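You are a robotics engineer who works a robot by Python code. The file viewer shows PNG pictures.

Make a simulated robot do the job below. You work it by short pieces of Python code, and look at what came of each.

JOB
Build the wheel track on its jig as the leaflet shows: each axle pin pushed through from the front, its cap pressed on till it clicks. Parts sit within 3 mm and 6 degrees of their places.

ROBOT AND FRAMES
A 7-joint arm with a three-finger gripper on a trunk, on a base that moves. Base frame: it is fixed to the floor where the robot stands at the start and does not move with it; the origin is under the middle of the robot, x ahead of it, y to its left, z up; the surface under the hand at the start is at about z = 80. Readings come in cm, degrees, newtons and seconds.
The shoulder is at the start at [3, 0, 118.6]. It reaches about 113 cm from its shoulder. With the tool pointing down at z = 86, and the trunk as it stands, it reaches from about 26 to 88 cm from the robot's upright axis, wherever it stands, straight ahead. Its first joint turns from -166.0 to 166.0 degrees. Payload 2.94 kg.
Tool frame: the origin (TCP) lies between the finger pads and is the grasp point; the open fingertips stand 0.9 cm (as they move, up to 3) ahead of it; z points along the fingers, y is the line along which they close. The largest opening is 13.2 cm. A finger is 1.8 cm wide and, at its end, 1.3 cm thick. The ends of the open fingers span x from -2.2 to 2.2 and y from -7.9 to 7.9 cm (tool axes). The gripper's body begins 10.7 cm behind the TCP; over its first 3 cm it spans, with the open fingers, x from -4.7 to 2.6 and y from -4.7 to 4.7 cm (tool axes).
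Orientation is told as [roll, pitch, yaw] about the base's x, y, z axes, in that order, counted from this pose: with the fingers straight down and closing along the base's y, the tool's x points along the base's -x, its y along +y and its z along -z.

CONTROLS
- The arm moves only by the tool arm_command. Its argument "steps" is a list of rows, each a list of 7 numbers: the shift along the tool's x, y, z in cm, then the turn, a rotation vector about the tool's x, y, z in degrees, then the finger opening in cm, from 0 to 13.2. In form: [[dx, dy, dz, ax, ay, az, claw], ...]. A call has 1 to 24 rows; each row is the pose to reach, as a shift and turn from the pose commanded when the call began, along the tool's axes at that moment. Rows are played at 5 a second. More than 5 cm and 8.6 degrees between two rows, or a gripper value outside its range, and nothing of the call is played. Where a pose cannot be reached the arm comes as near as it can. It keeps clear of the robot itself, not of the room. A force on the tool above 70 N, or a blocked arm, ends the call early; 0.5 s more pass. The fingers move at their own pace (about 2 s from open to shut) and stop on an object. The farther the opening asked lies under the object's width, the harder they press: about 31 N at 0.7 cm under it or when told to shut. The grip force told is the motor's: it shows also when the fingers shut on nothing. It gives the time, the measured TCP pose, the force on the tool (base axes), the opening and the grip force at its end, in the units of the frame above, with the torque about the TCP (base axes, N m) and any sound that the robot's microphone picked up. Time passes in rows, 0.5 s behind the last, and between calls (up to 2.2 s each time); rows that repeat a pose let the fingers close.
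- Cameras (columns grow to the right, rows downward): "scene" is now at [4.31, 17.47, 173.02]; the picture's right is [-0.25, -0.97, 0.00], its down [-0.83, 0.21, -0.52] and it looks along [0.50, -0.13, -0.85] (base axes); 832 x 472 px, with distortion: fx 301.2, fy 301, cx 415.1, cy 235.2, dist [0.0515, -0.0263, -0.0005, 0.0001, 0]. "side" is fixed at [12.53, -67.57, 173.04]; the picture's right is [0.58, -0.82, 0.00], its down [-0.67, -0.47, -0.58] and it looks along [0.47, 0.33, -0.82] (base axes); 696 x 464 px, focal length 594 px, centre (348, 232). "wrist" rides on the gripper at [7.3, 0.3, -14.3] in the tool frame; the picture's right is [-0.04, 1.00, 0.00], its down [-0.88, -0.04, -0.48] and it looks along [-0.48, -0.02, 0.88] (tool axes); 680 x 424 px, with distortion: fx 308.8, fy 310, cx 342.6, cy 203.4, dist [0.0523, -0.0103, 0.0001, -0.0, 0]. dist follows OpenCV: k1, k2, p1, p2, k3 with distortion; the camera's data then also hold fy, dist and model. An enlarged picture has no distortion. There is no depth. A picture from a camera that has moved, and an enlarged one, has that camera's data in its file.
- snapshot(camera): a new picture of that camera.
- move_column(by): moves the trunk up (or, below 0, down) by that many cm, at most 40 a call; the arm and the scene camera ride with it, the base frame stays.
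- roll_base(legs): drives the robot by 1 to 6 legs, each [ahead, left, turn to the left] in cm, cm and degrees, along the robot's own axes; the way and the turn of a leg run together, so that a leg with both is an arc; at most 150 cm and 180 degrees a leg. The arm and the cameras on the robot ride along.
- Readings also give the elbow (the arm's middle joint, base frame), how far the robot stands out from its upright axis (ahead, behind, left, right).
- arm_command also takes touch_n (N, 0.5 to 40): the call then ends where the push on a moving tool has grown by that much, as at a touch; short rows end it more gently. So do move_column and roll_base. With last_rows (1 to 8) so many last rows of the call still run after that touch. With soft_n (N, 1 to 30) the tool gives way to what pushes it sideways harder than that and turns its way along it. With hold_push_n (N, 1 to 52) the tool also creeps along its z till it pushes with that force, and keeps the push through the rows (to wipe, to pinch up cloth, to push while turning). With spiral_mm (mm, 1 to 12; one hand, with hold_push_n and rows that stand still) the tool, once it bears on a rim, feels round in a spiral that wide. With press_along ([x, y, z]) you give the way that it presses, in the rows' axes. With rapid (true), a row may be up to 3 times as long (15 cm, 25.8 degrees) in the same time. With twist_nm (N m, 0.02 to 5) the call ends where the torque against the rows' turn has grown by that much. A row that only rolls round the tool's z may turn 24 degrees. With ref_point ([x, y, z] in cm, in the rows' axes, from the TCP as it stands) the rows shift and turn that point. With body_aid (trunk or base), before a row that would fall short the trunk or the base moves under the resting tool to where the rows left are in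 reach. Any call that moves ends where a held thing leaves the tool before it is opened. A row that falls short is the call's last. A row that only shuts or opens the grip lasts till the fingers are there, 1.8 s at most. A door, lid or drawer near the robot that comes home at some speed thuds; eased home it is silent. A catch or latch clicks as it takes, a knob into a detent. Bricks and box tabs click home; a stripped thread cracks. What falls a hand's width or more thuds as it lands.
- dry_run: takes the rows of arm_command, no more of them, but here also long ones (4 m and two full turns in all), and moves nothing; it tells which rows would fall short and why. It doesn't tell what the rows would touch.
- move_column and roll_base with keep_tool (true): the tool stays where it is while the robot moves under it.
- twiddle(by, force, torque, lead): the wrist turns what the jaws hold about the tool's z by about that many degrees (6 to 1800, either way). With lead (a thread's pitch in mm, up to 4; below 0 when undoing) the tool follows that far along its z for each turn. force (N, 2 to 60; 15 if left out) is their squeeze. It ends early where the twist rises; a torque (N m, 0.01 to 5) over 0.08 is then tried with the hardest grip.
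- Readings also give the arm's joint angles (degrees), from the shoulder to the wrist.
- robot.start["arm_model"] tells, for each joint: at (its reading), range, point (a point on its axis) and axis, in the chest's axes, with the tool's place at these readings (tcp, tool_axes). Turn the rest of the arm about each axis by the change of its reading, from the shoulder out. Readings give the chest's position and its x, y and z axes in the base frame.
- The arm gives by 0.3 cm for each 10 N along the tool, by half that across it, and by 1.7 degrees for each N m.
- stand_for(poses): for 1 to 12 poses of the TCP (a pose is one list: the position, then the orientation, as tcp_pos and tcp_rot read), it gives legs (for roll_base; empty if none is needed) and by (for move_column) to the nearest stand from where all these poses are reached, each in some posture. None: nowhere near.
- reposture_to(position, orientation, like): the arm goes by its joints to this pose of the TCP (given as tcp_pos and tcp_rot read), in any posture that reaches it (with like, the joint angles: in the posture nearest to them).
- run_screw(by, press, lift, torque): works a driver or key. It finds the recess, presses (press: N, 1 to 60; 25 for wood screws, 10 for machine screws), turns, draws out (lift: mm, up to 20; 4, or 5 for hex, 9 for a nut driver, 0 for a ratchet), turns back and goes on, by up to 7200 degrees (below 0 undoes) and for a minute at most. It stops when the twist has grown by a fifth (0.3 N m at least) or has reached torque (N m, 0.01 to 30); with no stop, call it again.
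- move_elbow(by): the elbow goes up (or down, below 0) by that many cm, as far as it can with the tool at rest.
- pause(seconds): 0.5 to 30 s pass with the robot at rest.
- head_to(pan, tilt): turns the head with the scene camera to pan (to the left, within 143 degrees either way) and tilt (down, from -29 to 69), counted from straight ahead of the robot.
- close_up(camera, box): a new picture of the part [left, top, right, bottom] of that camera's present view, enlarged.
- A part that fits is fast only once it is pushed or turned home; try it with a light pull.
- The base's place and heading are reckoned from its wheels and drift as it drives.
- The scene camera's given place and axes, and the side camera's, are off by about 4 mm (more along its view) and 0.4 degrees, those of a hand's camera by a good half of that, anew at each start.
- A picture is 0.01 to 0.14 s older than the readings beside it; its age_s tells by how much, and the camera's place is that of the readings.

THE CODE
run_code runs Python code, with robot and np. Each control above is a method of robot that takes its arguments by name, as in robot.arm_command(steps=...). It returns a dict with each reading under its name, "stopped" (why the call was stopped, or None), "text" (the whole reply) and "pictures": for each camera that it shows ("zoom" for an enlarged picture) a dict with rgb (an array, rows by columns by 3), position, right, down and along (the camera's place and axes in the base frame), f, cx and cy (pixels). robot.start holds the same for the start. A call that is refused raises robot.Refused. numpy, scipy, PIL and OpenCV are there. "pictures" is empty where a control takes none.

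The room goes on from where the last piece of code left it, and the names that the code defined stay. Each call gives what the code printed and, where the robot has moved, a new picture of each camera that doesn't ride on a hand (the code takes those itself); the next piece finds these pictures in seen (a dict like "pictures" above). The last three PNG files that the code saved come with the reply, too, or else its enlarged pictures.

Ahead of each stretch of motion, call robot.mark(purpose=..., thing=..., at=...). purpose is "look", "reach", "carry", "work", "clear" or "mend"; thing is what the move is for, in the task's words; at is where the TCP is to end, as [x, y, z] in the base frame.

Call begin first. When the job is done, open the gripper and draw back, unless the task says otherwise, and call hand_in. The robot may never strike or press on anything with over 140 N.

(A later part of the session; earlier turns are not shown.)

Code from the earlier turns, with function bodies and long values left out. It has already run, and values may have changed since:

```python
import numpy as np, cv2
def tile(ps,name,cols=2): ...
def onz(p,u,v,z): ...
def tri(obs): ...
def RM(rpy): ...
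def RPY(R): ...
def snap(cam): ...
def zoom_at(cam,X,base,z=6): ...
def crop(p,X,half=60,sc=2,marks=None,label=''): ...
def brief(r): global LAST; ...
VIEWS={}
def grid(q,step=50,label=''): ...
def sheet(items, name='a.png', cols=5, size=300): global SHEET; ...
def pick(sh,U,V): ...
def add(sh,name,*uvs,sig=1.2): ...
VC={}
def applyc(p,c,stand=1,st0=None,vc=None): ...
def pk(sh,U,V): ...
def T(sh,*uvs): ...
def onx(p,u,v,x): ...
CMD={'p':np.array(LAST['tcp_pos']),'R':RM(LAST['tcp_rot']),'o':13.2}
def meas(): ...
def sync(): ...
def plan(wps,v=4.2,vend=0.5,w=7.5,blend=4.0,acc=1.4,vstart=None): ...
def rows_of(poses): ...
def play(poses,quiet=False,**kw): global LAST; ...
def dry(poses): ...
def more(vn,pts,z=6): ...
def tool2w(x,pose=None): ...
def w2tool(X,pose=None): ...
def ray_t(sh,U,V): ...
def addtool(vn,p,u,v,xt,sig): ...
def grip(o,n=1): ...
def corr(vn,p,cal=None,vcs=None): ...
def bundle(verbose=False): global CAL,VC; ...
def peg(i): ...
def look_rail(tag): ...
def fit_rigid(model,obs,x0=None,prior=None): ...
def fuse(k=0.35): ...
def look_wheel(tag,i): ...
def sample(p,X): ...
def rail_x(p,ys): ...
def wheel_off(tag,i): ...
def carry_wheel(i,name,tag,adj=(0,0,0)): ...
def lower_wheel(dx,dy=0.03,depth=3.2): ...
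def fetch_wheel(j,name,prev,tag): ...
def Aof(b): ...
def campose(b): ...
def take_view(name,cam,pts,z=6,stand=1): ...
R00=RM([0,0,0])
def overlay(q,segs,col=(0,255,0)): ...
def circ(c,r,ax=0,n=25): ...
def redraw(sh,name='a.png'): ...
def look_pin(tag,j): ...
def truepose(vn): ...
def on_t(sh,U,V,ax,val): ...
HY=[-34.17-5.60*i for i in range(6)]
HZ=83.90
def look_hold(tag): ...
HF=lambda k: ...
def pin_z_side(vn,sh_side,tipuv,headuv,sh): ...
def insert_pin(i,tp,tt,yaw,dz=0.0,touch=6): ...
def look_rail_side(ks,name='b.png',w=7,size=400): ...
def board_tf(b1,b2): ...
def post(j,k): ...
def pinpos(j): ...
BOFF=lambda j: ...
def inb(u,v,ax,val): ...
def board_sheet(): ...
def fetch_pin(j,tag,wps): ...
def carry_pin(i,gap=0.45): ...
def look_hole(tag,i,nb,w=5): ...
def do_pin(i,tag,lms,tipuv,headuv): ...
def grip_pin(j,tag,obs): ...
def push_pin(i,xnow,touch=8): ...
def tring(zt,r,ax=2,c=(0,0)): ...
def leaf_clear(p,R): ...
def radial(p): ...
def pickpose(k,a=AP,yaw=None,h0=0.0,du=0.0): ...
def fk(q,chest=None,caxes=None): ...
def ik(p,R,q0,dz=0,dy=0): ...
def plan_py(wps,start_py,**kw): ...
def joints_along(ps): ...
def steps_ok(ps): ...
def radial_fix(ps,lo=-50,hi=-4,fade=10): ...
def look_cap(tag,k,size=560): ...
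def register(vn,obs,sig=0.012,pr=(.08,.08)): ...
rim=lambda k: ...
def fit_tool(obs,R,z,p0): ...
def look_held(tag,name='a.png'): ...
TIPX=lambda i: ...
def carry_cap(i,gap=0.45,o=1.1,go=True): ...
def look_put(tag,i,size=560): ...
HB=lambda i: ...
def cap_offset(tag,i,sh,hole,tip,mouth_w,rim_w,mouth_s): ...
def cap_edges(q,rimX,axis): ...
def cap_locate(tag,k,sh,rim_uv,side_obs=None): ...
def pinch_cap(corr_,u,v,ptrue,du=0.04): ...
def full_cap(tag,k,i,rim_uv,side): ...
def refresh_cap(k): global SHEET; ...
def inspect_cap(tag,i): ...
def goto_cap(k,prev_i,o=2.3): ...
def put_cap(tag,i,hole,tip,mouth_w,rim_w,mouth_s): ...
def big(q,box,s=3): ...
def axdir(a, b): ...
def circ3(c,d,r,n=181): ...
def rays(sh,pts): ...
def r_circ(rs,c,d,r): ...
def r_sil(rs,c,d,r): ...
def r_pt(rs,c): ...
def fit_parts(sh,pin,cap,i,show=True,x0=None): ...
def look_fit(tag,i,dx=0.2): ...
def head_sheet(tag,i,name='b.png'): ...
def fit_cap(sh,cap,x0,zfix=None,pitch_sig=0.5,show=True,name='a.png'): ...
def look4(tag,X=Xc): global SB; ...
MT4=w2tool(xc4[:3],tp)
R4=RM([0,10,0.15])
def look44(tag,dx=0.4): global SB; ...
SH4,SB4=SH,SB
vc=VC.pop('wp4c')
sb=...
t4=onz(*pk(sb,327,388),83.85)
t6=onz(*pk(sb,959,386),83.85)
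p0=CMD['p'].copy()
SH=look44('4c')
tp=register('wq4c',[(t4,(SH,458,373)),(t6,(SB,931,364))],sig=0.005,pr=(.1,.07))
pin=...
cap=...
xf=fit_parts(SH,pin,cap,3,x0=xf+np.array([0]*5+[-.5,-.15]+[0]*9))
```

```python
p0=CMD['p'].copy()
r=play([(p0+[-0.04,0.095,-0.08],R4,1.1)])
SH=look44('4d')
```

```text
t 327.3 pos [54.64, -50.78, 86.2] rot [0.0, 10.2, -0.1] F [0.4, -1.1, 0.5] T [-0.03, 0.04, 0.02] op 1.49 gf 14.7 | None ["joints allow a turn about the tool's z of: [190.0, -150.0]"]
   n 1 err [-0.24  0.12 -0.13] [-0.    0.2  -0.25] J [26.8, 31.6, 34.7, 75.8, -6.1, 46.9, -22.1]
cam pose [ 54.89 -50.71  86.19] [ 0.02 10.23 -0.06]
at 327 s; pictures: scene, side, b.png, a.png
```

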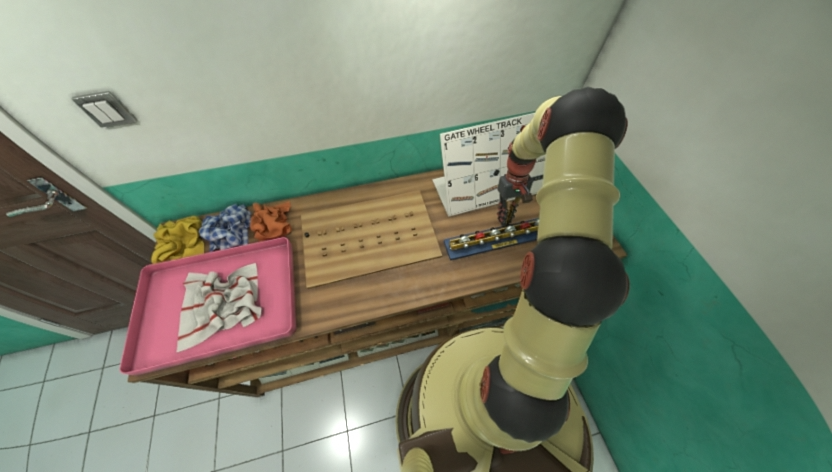

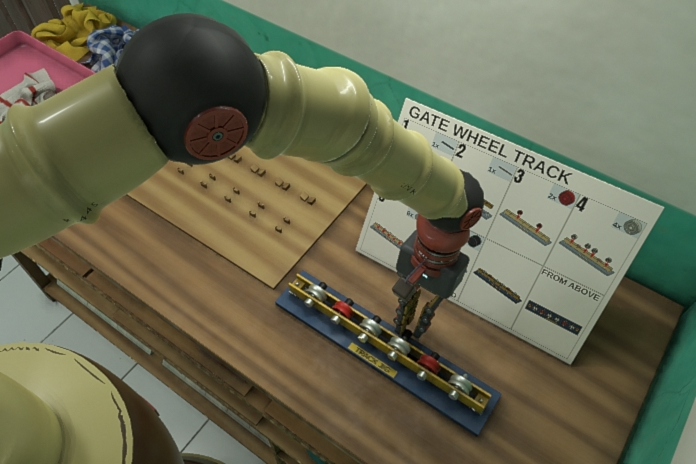

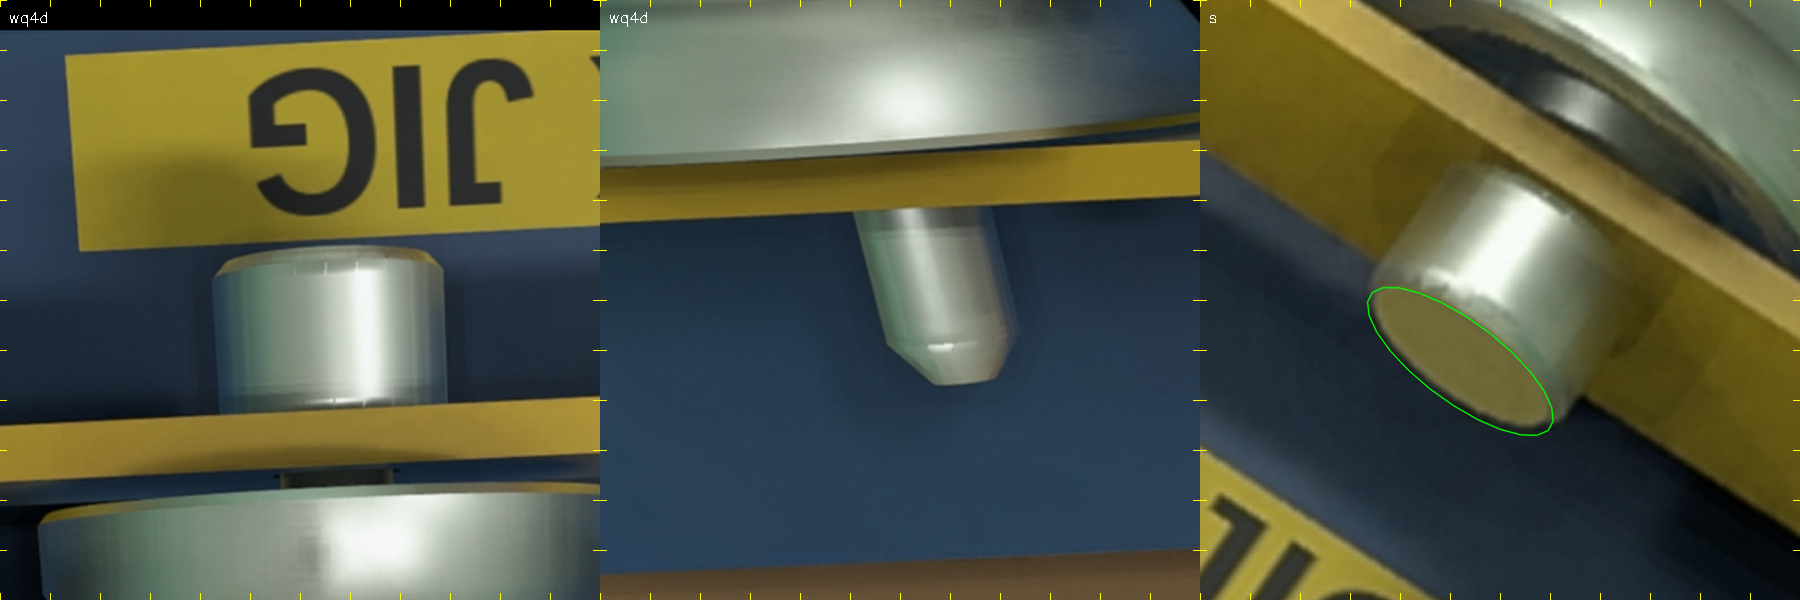

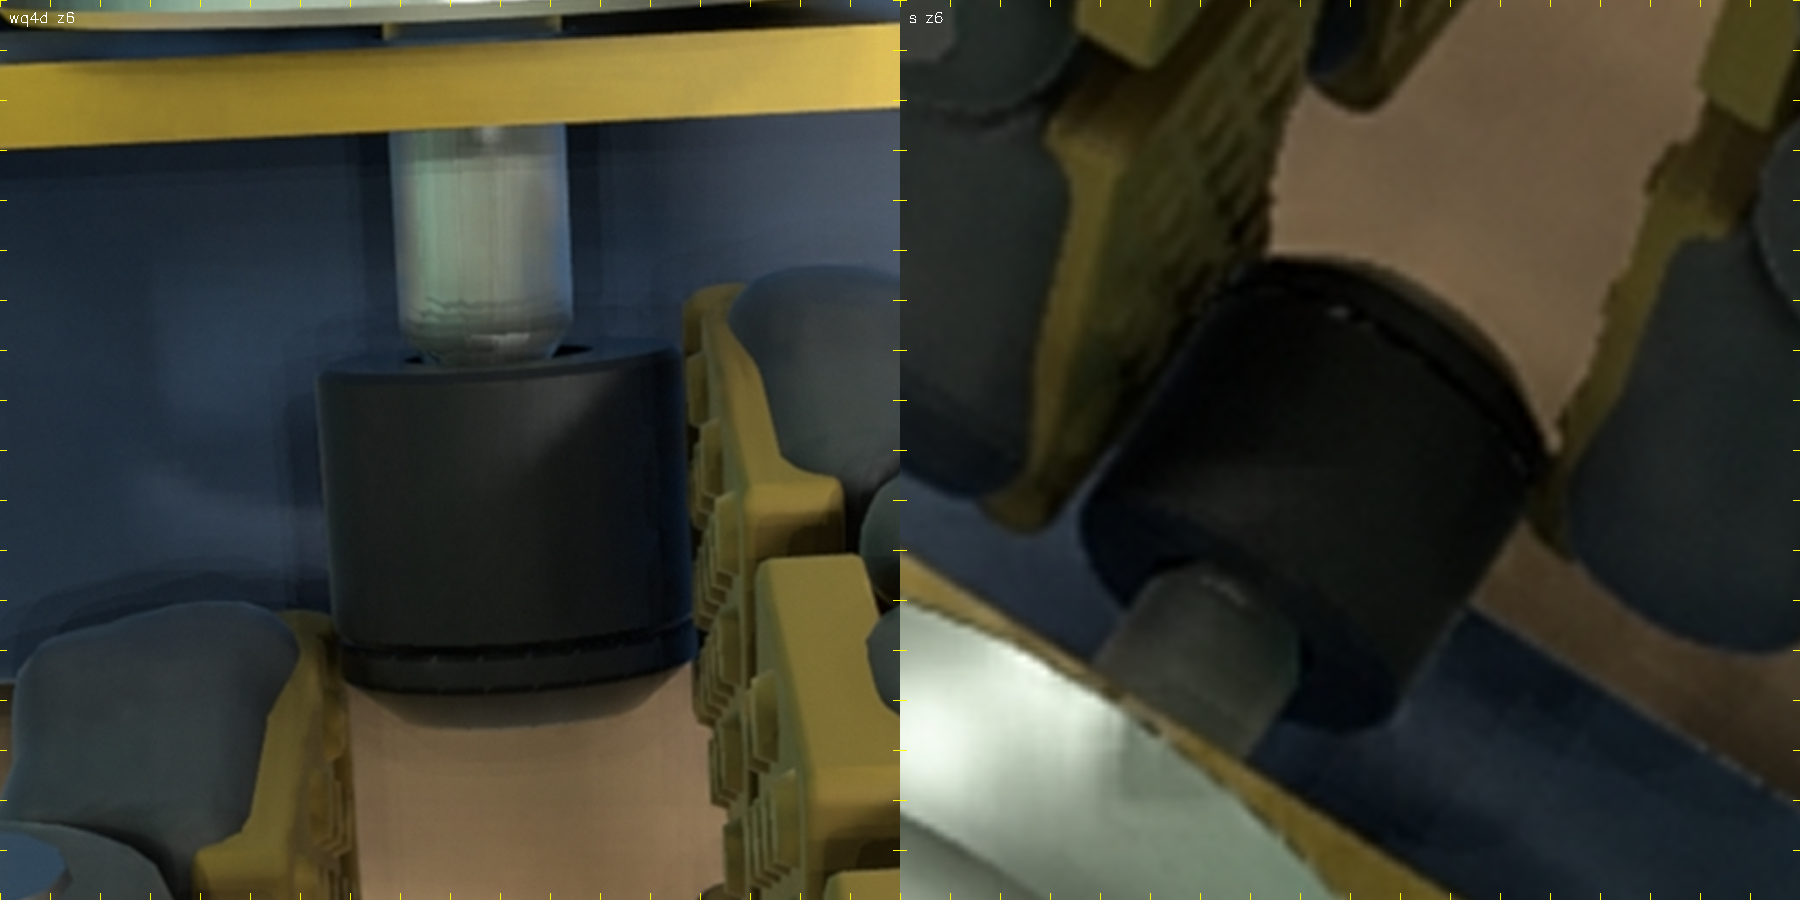

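```python
tp=register('wq4d',[(t4,(SH,490,398)),(t6,(SB,967,380))],sig=0.005,pr=(.1,.07)); print(tp[0],RPY(tp[1]),tp[0]-CMD['p'],'mouth by model',tool2w(MT4,tp))
pin={'sil':[(390,150),(398,315),(567,145),(573,310),(1100,658),(1130,612),(1255,755),(1293,697)],'sh':[(399,332),(574,323),(1153,582),(1299,680)]}
cap={'sil':[(319,400),(334,625),(682,375),(1102,470),(1182,353),(1414,692),(1520,526)],'c':[(498,355)],'mouth':[(499,378),(1081,526),(1103,582),(1342,733),(1388,723)],'groove':[(405,650),(515,648),(625,635),(1324,300),(1424,355),(1494,420)]}
xf=fit_parts(SH,pin,cap,3,x0=xf+np.array([0]*5+[-.08,.15,-.1]+[0]*8))
```

```text
reg [-0.2  -0.17  0.1  -0.03  0.01  0.08] res [0. 0.]
[ 54.69 -50.88  86.29] [-0.01 10.24  0.02] [-0.19  0.02 -0.04] mouth by model [ 52.26 -50.93  83.77]
tip [ 52.41 -50.97  83.83] pitch,yaw [0.11 0.08] | mouth [ 52.25 -50.95  83.82] pitch,yaw [2.17 0.89] | dims [0.35 0.28 0.74 0.36 0.16 1.06] rms 1.02
mouth-tip [-0.151, 0.028, -0.018]
at 327 s; pictures: a.png
```

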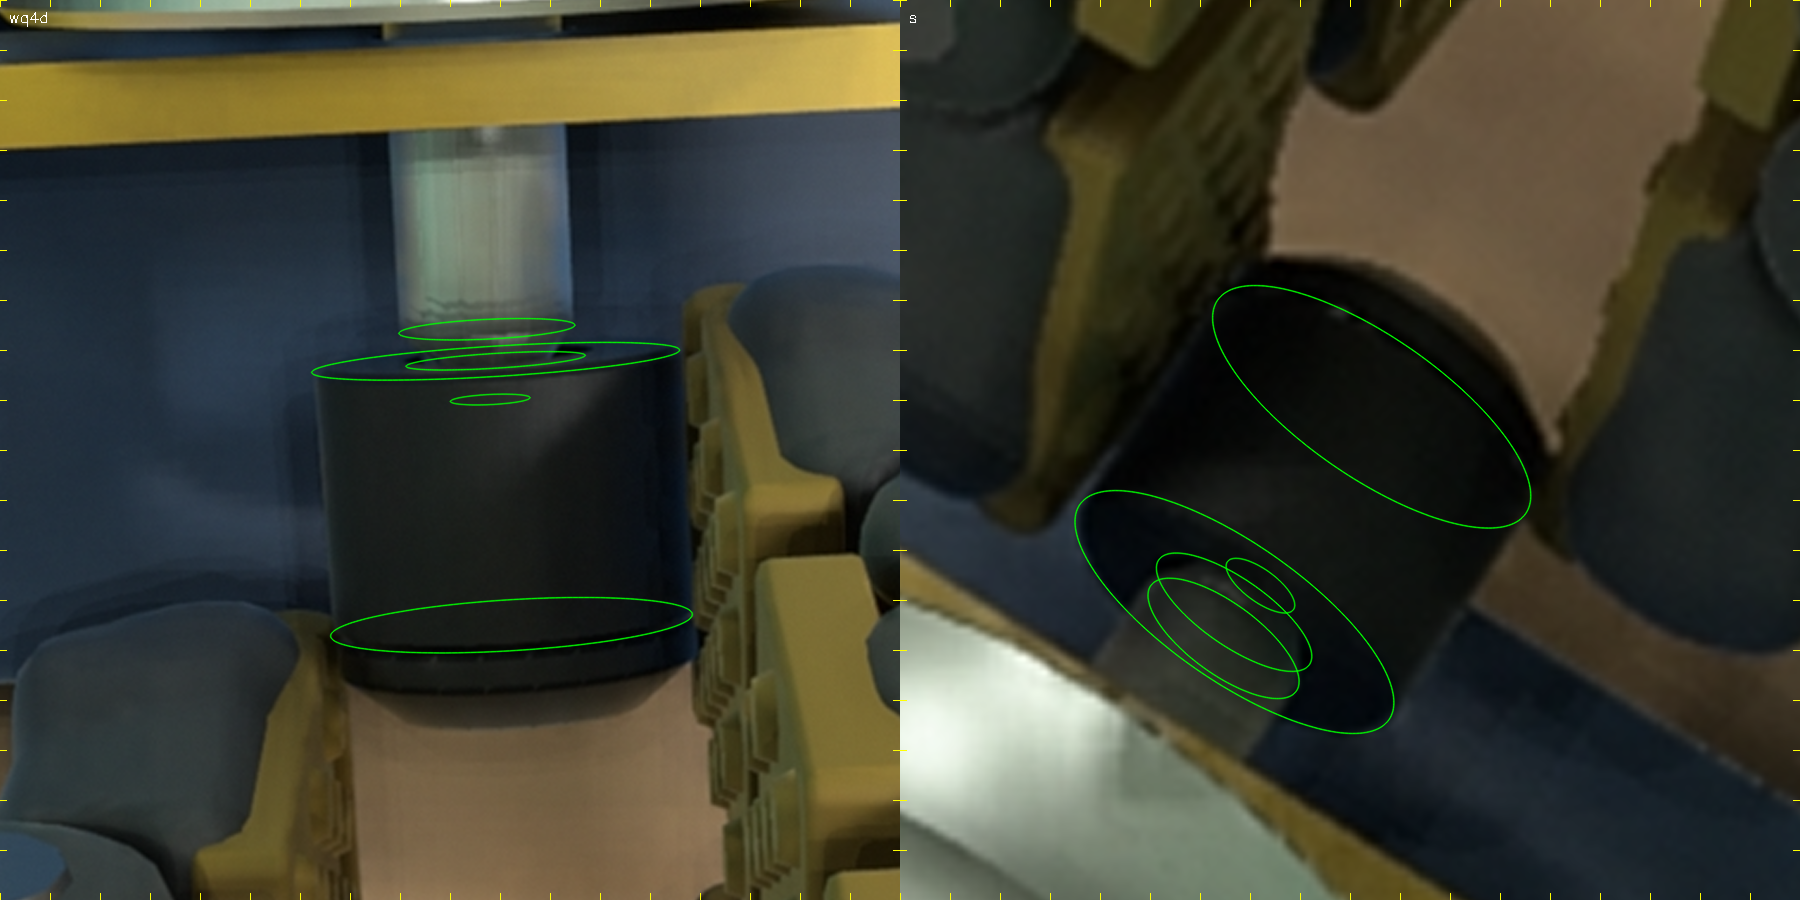

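```python
p0=CMD['p'].copy()
r=play([(p0+[-0.06,-0.01,0.04],R4,1.1),(p0+[-0.15,-0.01,0.04],R4,1.1),(p0+[-0.25,-0.01,0.04],R4,1.1)])
SH=look44('4e')
```

```text
t 328.3 pos [54.49, -50.82, 86.42] rot [0.0, 10.2, -0.1] F [0.9, -0.3, 1.1] T [0.01, 0.01, 0.0] op 1.49 gf 14.8 | None ["joints allow a turn about the tool's z of: [190.0, -150.0]"]
   n 3 err [-0.14  0.09  0.05] [-0.    0.2  -0.25] J [26.9, 31.3, 34.8, 76.1, -6.1, 46.8, -22.2]
cam pose [ 54.66 -50.71  86.33] [-0.   10.22  0.06]
at 328 s; pictures: scene, side, b.png, a.png
```

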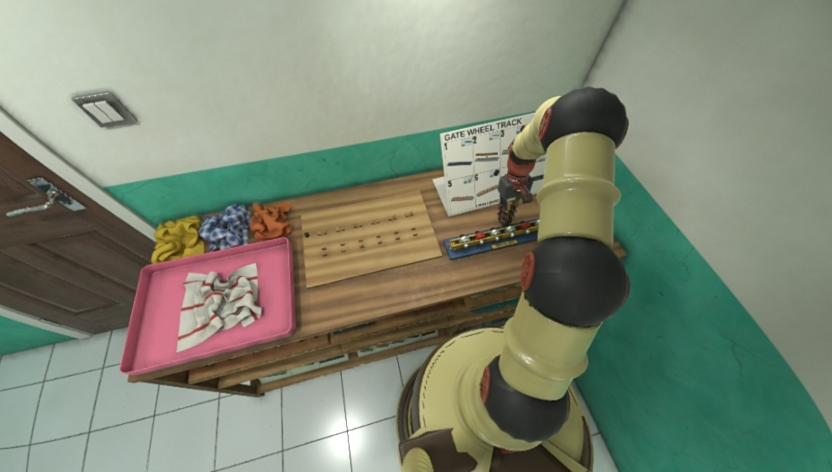

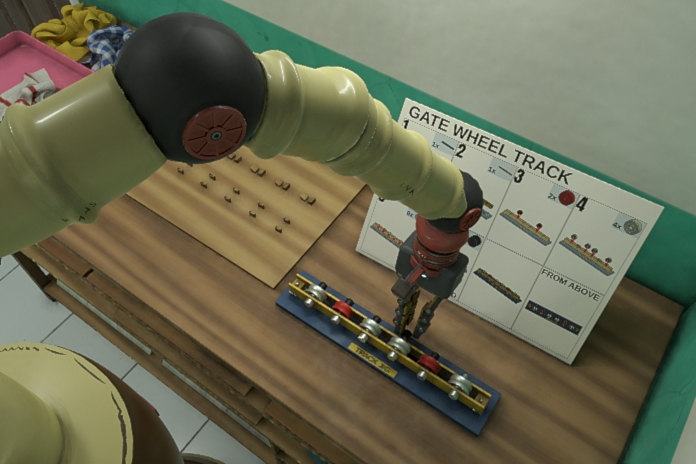

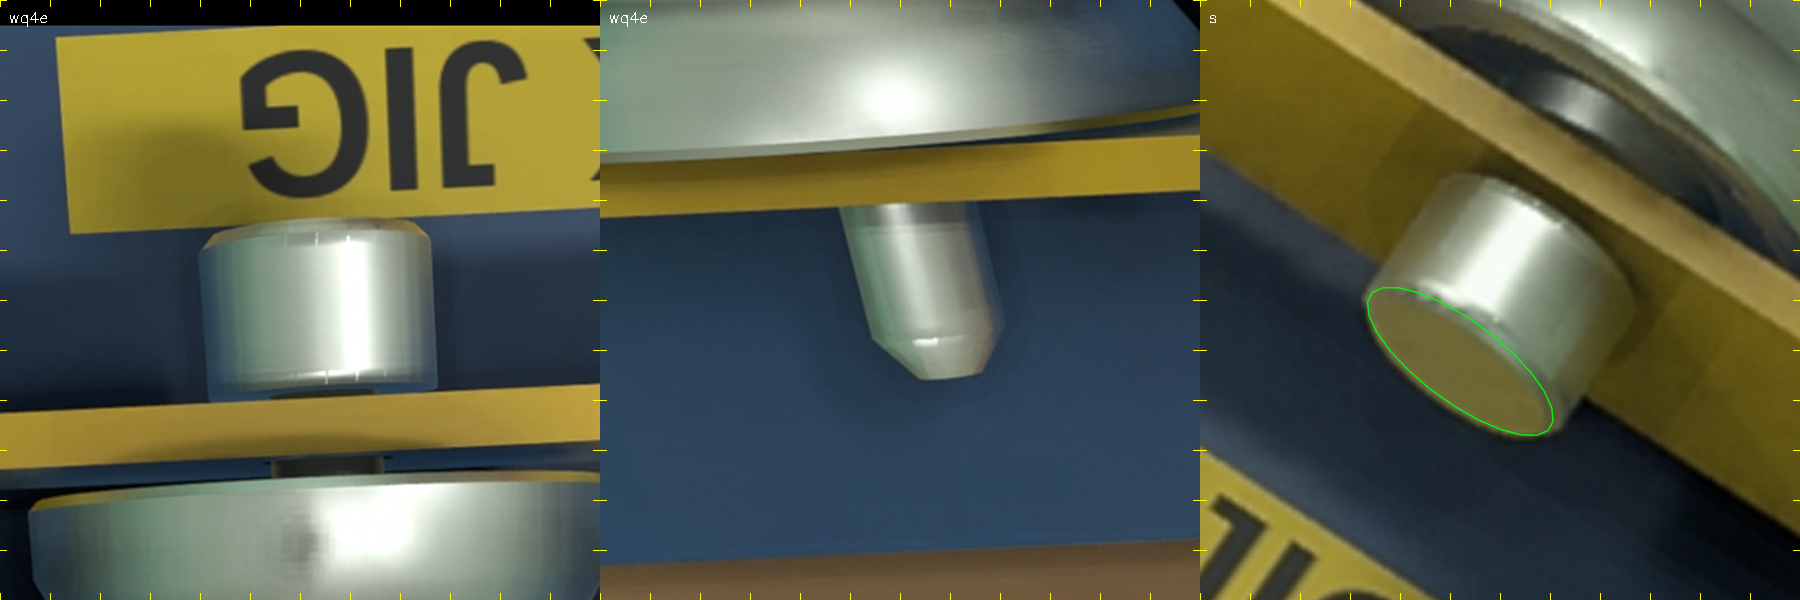

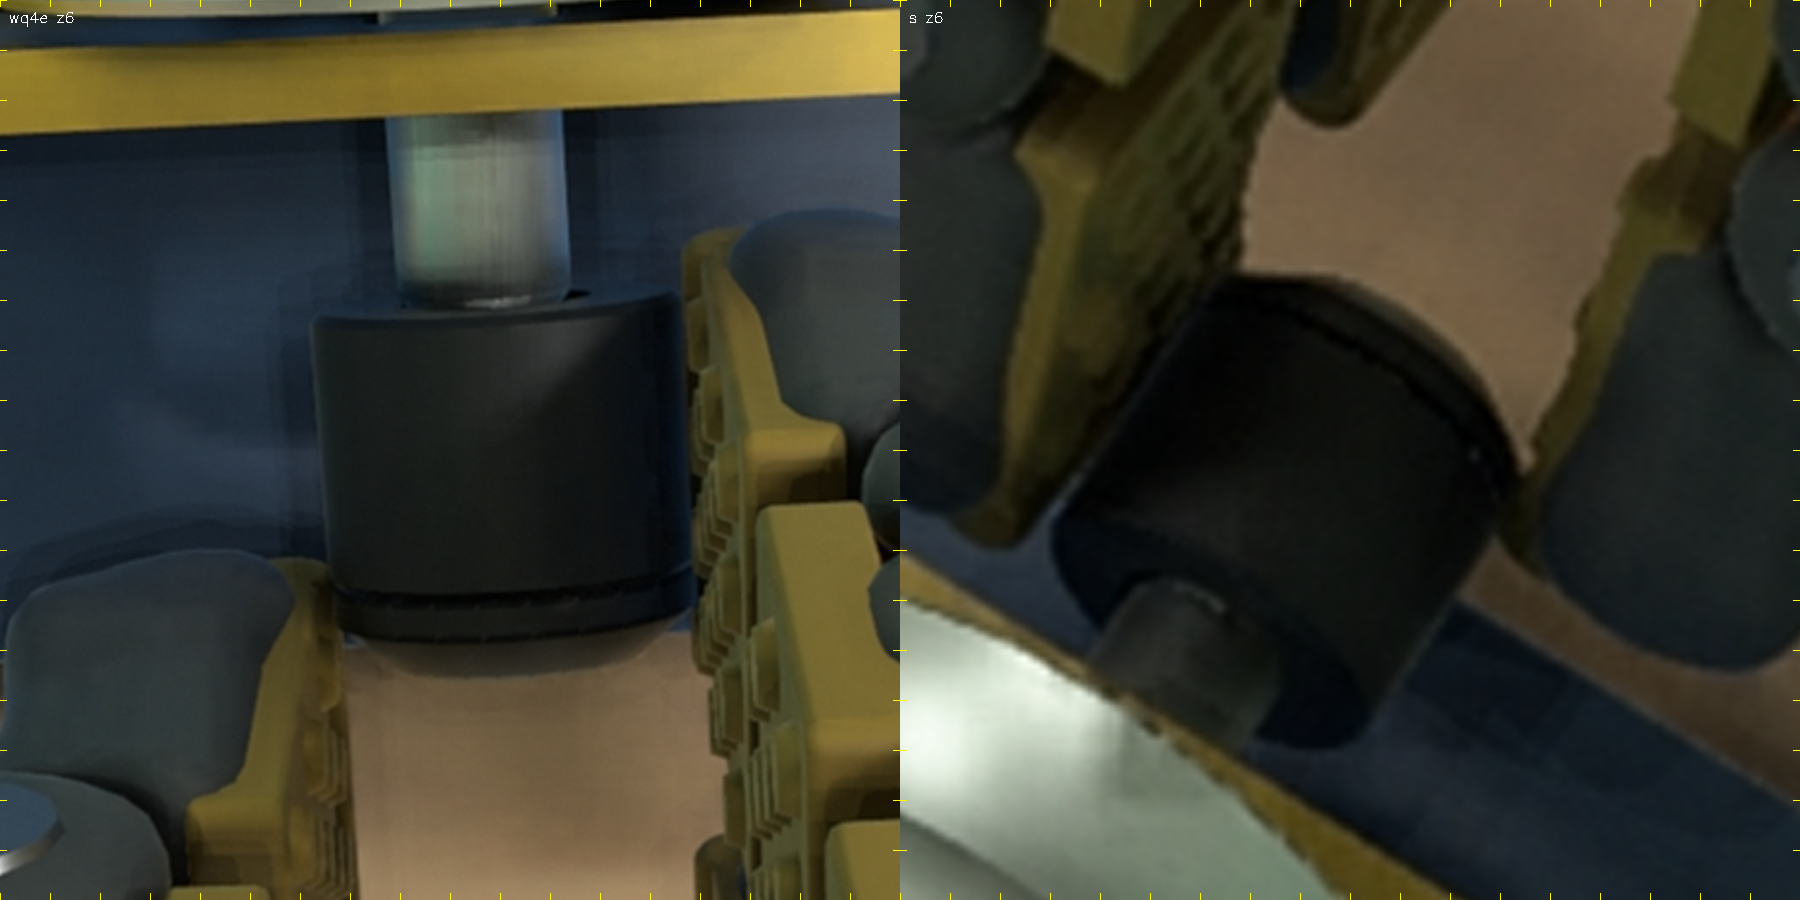

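```python
tp=register('wq4e',[(t6,(SB,951,374))],sig=0.005,pr=(.1,.07)); print(tp[0],RPY(tp[1]),tp[0]-CMD['p'],'mouth by model',tool2w(MT4,tp))
pin={'sil':[(386,130),(395,280),(563,125),(570,275),(1092,660),(1112,628),(1250,750),(1272,715)],'sh':[(396,296),(571,287),(1200,592),(1279,690)]}
cap={'sil':[(314,345),(329,570),(681,320),(1072,487),(1152,370),(1386,707),(1492,541)],'c':[(496,299)],'mouth':[(497,322),(1052,543),(1074,598),(1314,749),(1360,739)],'groove':[(402,595),(512,593),(622,580),(1296,316),(1396,371),(1466,436)]}
xf=fit_parts(SH,pin,cap,3,x0=xf+np.array([-.09]+[0]*4+[-.25,.04,.04]+[0]*8))
```

```text
reg [-0.14 -0.12  0.06 -0.01  0.   -0.01] res [0.]
[ 54.52 -50.82  86.39] [-0.01 10.22  0.05] [-0.11  0.09  0.02] mouth by model [ 52.08 -50.87  83.87]
tip [ 52.35 -50.93  83.77] pitch,yaw [-3.07  0.18] | mouth [ 52.09 -50.9   83.89] pitch,yaw [3.18 0.74] | dims [0.35 0.28 0.74 0.36 0.16 1.06] rms 1.69
mouth-tip [-0.254, 0.036, 0.118]
at 328 s; pictures: a.png
```

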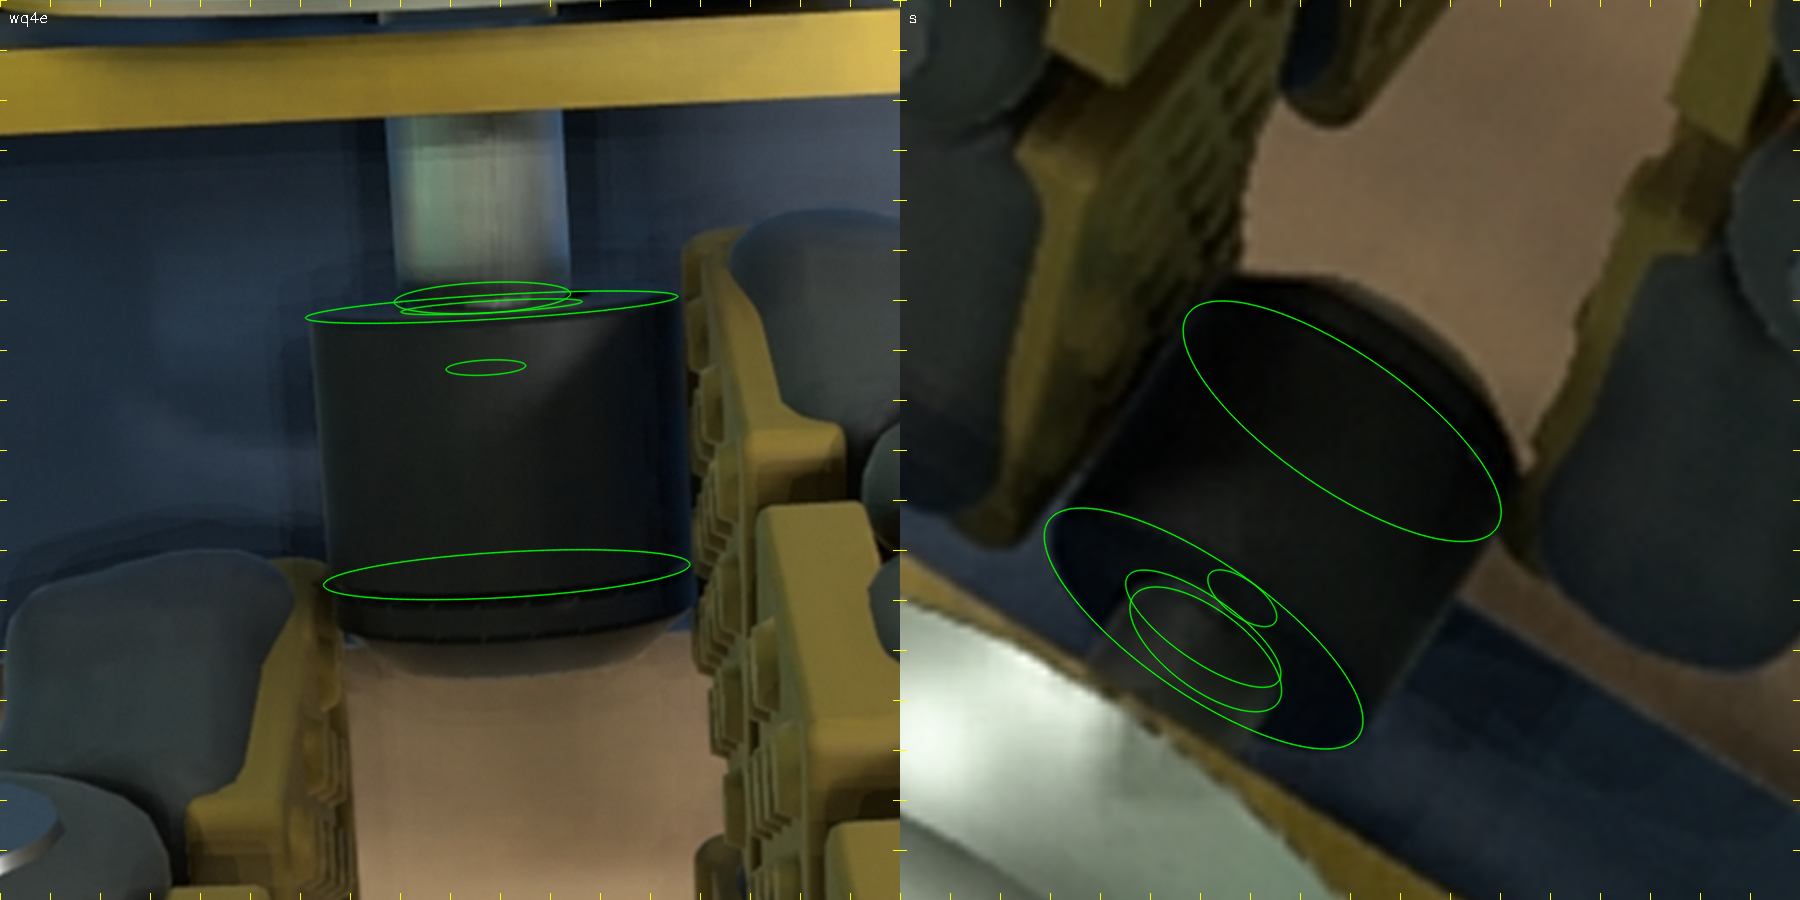

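```python
p0=CMD['p'].copy()
r=play([(p0+[0,-0.06,0.0],R4,1.1),(p0+[-0.06,-0.06,0.0],R4,1.1),(p0+[-0.16,-0.06,0.0],R4,1.1)])
SH=look44('4f')
```

```text
t 329.1 pos [54.29, -50.84, 86.44] rot [0.0, 10.2, -0.1] F [-0.4, -0.2, -0.6] T [0.02, 0.0, -0.03] op 1.49 gf 15.0 | None ["joints allow a turn about the tool's z of: [190.0, -150.0]"]
   n 3 err [-0.18  0.13  0.07] [-0.    0.2  -0.25] J [27.1, 31.1, 34.8, 76.3, -6.1, 46.7, -22.3]
cam pose [ 54.44 -50.94  86.37] [ 0.08 10.19 -0.04]
at 329 s; pictures: scene, side, b.png, a.png
```

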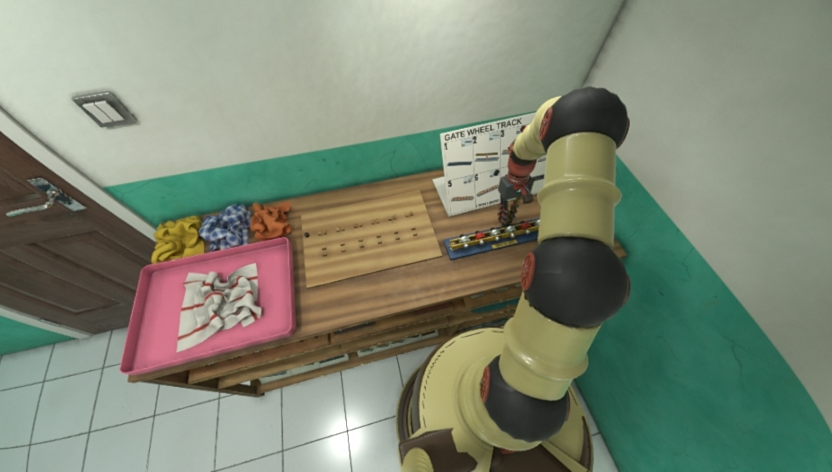

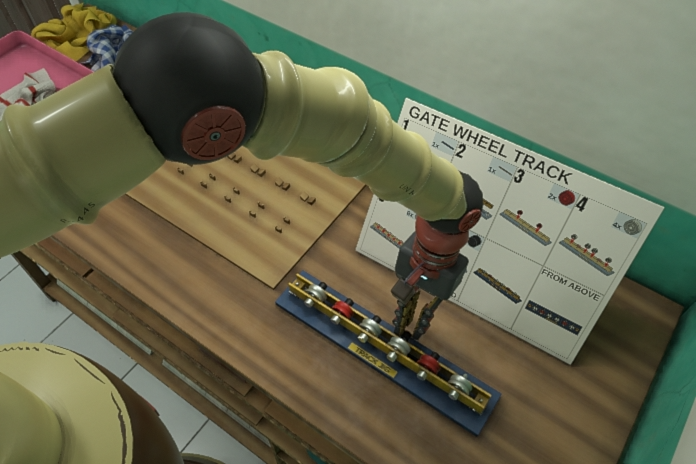

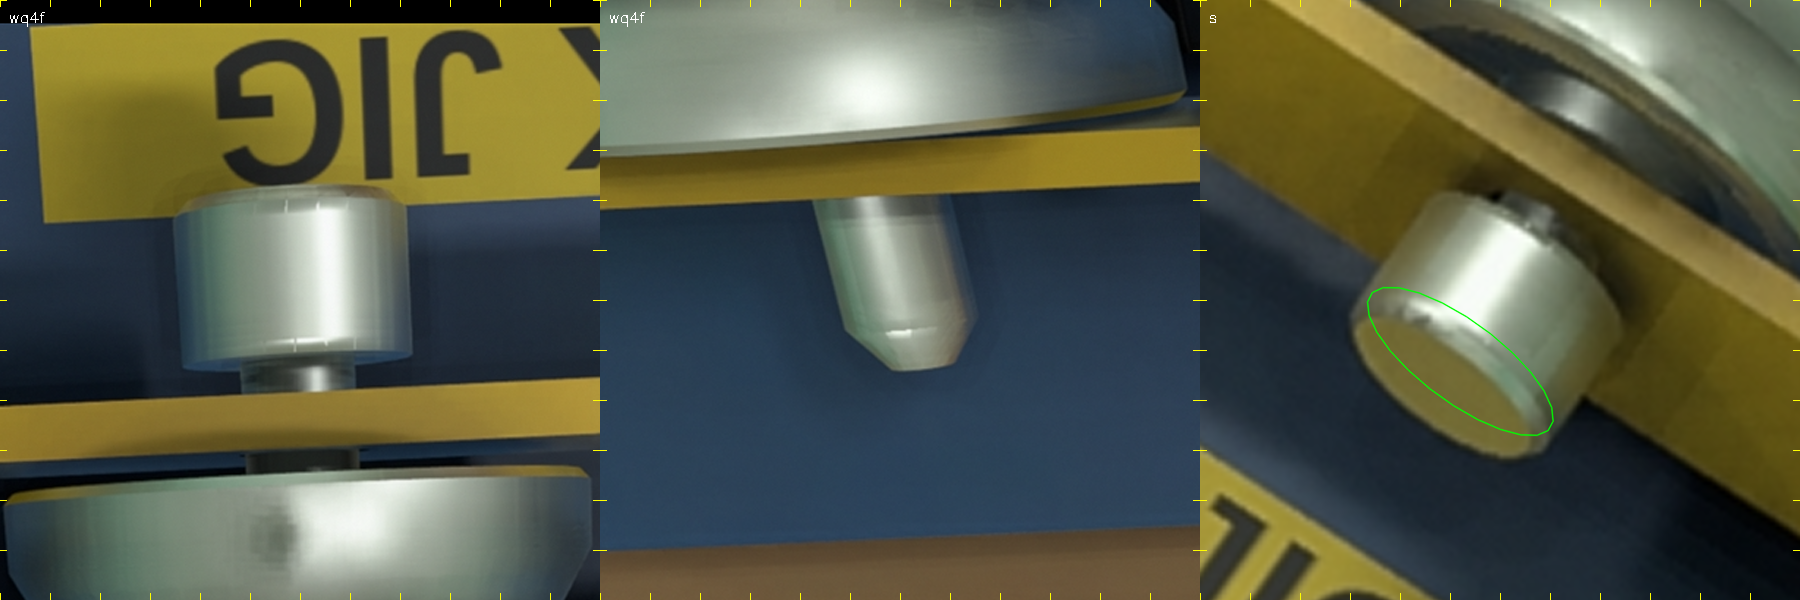

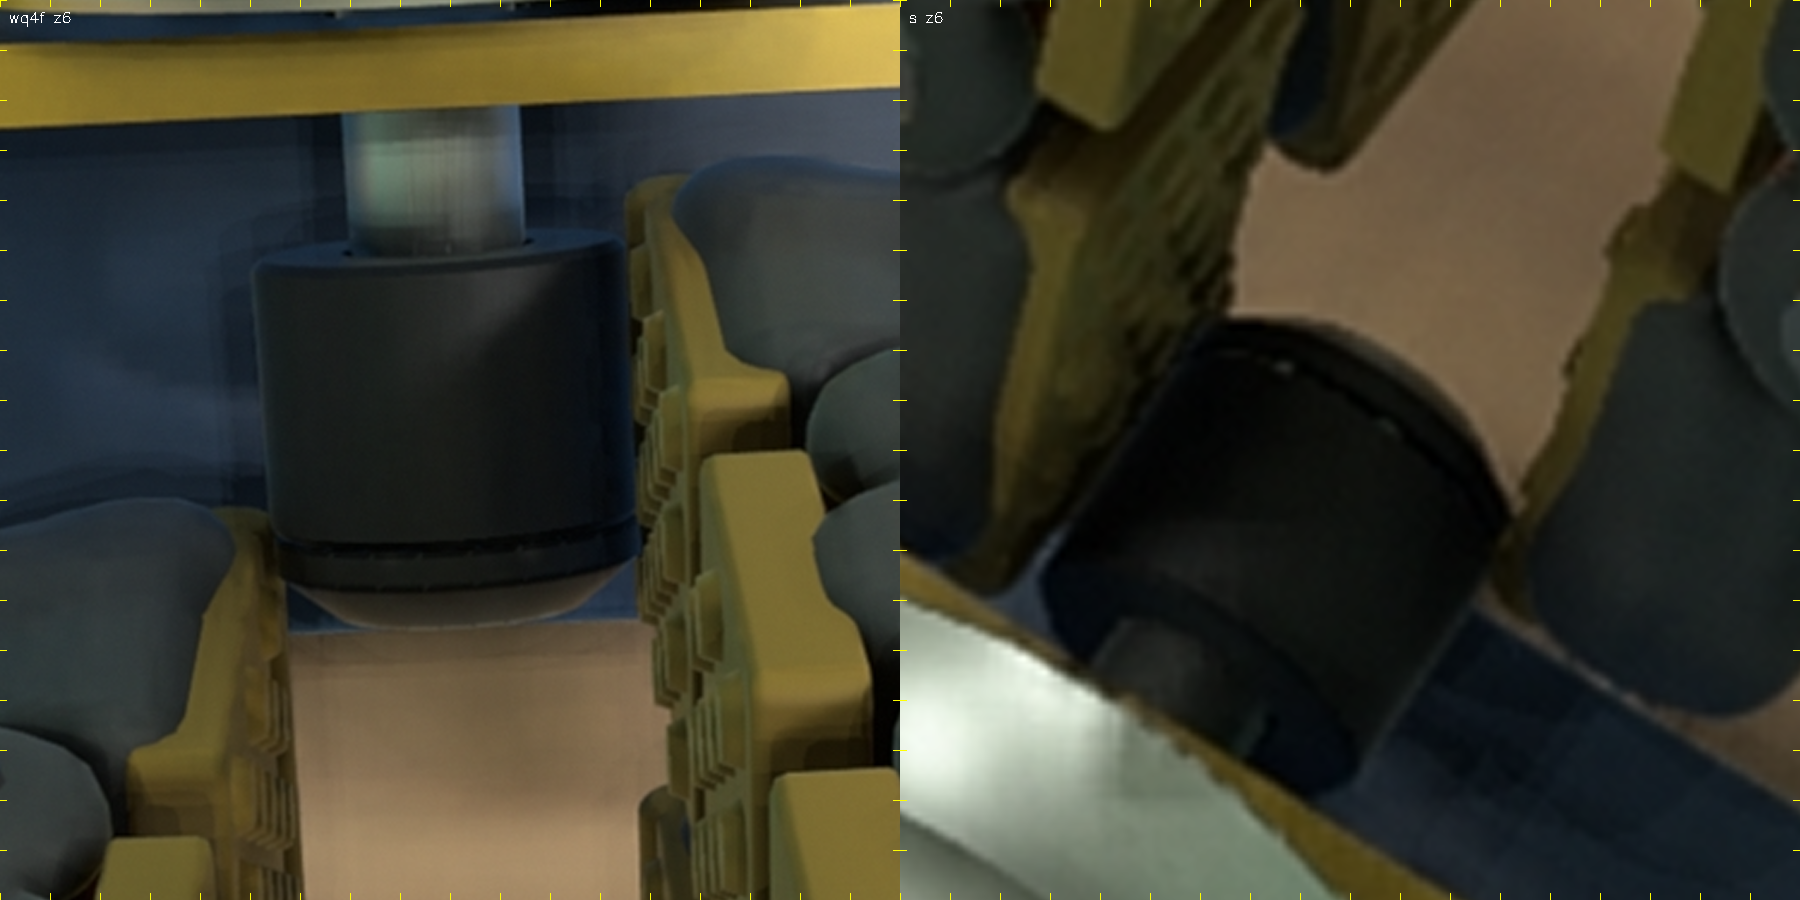

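```python
names=[k for k in VIEWS.keys()]; print(names[-50:])
ims=[]
for k in names:
    if VIEWS[k]['cam']=='scene' and k[:2] in ('cc','cq') :
        b=VIEWS[k]['base']; im=cv2.resize(np.ascontiguousarray(b['rgb'][195:265,440:540]),None,fx=4,fy=4,interpolation=cv2.INTER_CUBIC); cv2.putText(im,k,(8,22),0,0.7,(255,255,255),2); ims.append(im)
tile(ims[-8:],'a.png',4)
```

```text
['wq1', 'cq1', 'wq1b', 'cq1b', 'wq1c', 'cq1c', 'wc2', 'cc2', 'wk2', 'wq2', 'cq2', 'wr2', 'wc3', 'cc3', 'wk3', 'wq3', 'cq3', 'wr3', 'wc4', 'cc4', 'wk4', 'wq4', 'cq4', 'wr4', 'ws4', 'ws4b', 'wc5', 'cc5', 'wk5', 'wq5', 'cq5', 'wr5', 'ws5', 'ws5c', 'wm5', 'cf4', 'cf4b', 'wq5b', 'cq5b', 'wq5d', 'wq5e', 'wq5f', 'cf4c', 'wp4b', 'wp4c', 'wq4b', 'wq4c', 'wq4d', 'wq4e', 'wq4f']
at 329 s; pictures: a.png
```

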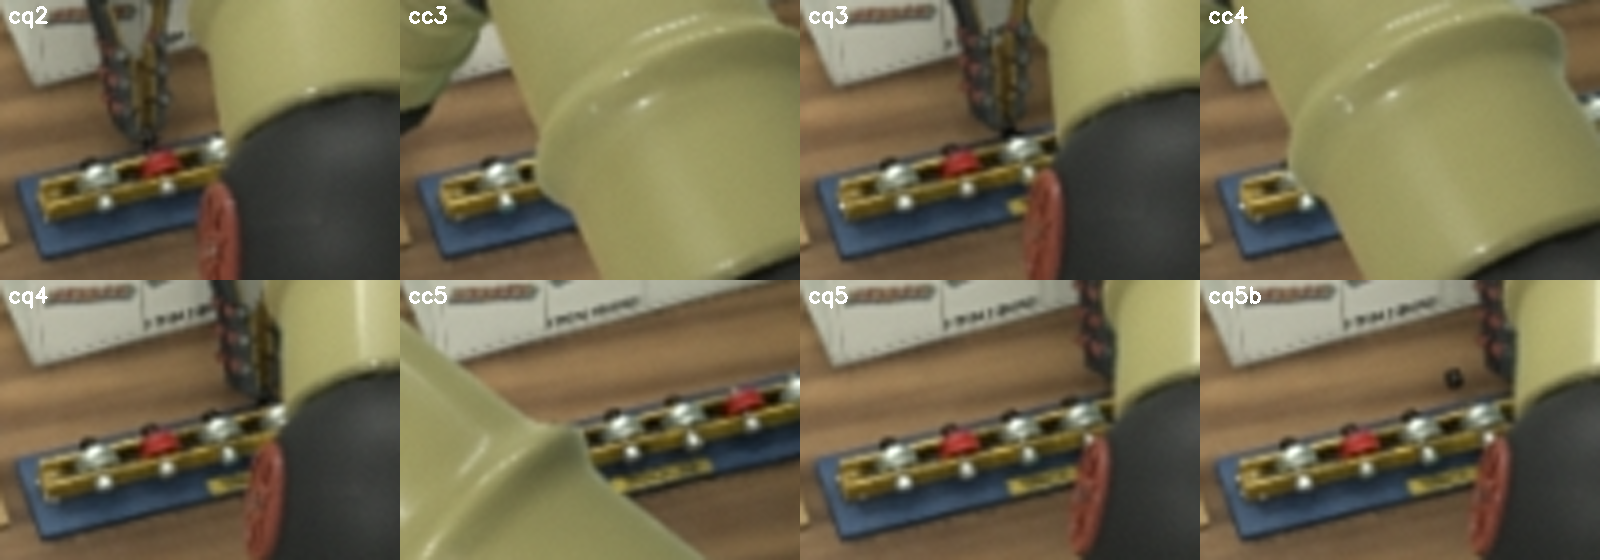

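```python
items=[]
for vn in ['ws4','ws4b','wq5','wr5','ws5']:
    VIEWS[vn]['pics']['b_']=VIEWS[vn]['base']; items.append((vn,'b_',HB(3)+[0.7,0,0],5))
items.append(('wq5','b_',HB(2)+[0.7,0,0],5))
sh=sheet(items,'a.png',cols=3,size=450)
```

```text
at 329 s; pictures: a.png
```

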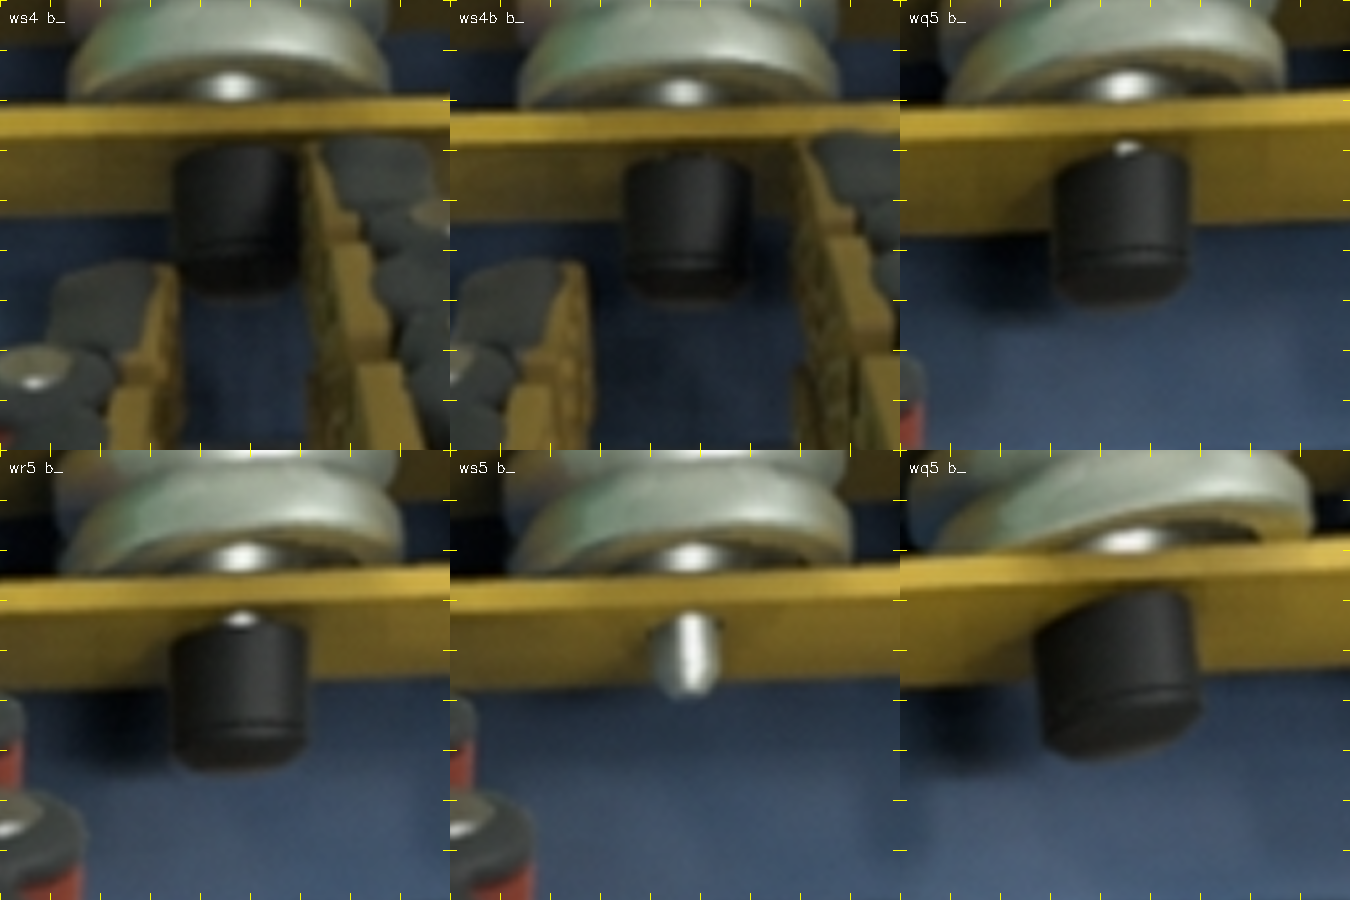

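```python
i=3;o=1.1;p0=CMD['p'].copy()
front=np.array([44.85,HY[i]-1.4,85.97])
wps=[(p0+[0.7,0,0],R4,o),(p0+[0.8,0,2.0],R4,o),(np.array([53.6,HY[i]-0.2,90.6]),RM([0,8,0]),o),(np.array([45.3,HY[i]-1.3,90.6]),RM([0,1,0]),o),(front+[-0.2,0,1.8],R00,o),(front,R00,o)]
ps=plan(wps,v=3.2,w=6.5,vend=0.7,acc=0.7,vstart=0.4,blend=2.0)
ps=[(p0+[0.35,0,0],R4,o)]+[(p0+[0.75,0,0.1],R4,o)]+ps[1:]
ps+=[(np.array([x,front[1],front[2]+z]),R00,o) for x,z in ((45.3,0),(45.62,0.03),(45.85,0.05),(46.0,0.05))]
cc=[MT4+[0.13,0,0.73],np.array([-2.2,1,2.95]),np.array([2.2,1,2.95])]
for p,R,_ in ps: print(p,RPY(R),[tuple(map(float,(p+R@c)[[0,2]].round(1))) for c in cc])
print(steps_ok(ps)); dry(ps)
```

```text
[ 54.82 -50.97  86.37] [ 0.   10.    0.15] [(52.1, 83.1), (56.5, 83.1), (52.1, 83.8)]
[ 55.22 -50.97  86.47] [ 0.   10.    0.15] [(52.5, 83.2), (56.9, 83.2), (52.5, 83.9)]
[ 55.2  -50.97  87.03] [ 0.   10.    0.15] [(52.5, 83.8), (56.9, 83.7), (52.5, 84.5)]
[ 55.02 -51.    88.57] [-0.    9.71  0.13] [(52.4, 85.3), (56.7, 85.3), (52.4, 86.0)]
[ 53.66 -51.17  90.21] [-0.    8.15  0.03] [(51.1, 86.9), (55.4, 87.0), (51.1, 87.6)]
[ 50.98 -51.52  90.6 ] [0.   5.79 0.  ] [(48.5, 87.2), (52.9, 87.4), (48.5, 87.9)]
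[ 48.16 -51.89  90.6 ] [0.   3.41 0.  ] [(45.9, 87.1), (50.2, 87.5), (45.8, 87.8)]
[ 45.9  -52.19  90.44] [0.   1.48 0.  ] [(43.7, 86.8), (48.0, 87.4), (43.6, 87.5)]
[ 44.97 -52.32  89.15] [0.   0.49 0.  ] [(42.9, 85.5), (47.1, 86.2), (42.7, 86.2)]
[ 44.72 -52.36  87.67] [0.   0.06 0.  ] [(42.6, 84.0), (46.9, 84.7), (42.5, 84.7)]
[ 44.78 -52.37  86.6 ] [0. 0. 0.] [(42.7, 83.0), (47.0, 83.6), (42.6, 83.6)]
[ 44.85 -52.37  85.97] [0. 0. 0.] [(42.8, 82.3), (47.1, 83.0), (42.6, 83.0)]
[ 45.3  -52.37  85.97] [0. 0. 0.] [(43.2, 82.3), (47.5, 83.0), (43.1, 83.0)]
[ 45.62 -52.37  86.  ] [0. 0. 0.] [(43.5, 82.4), (47.8, 83.0), (43.4, 83.0)]
[ 45.85 -52.37  86.02] [0. 0. 0.] [(43.8, 82.4), (48.1, 83.1), (43.6, 83.1)]
[ 46.   -52.37  86.02] [0. 0. 0.] [(43.9, 82.4), (48.2, 83.1), (43.8, 83.1)]
(np.float64(2.85), np.float64(2.38))
16 every row is in reach
at 329 s; pictures: scene, side
```

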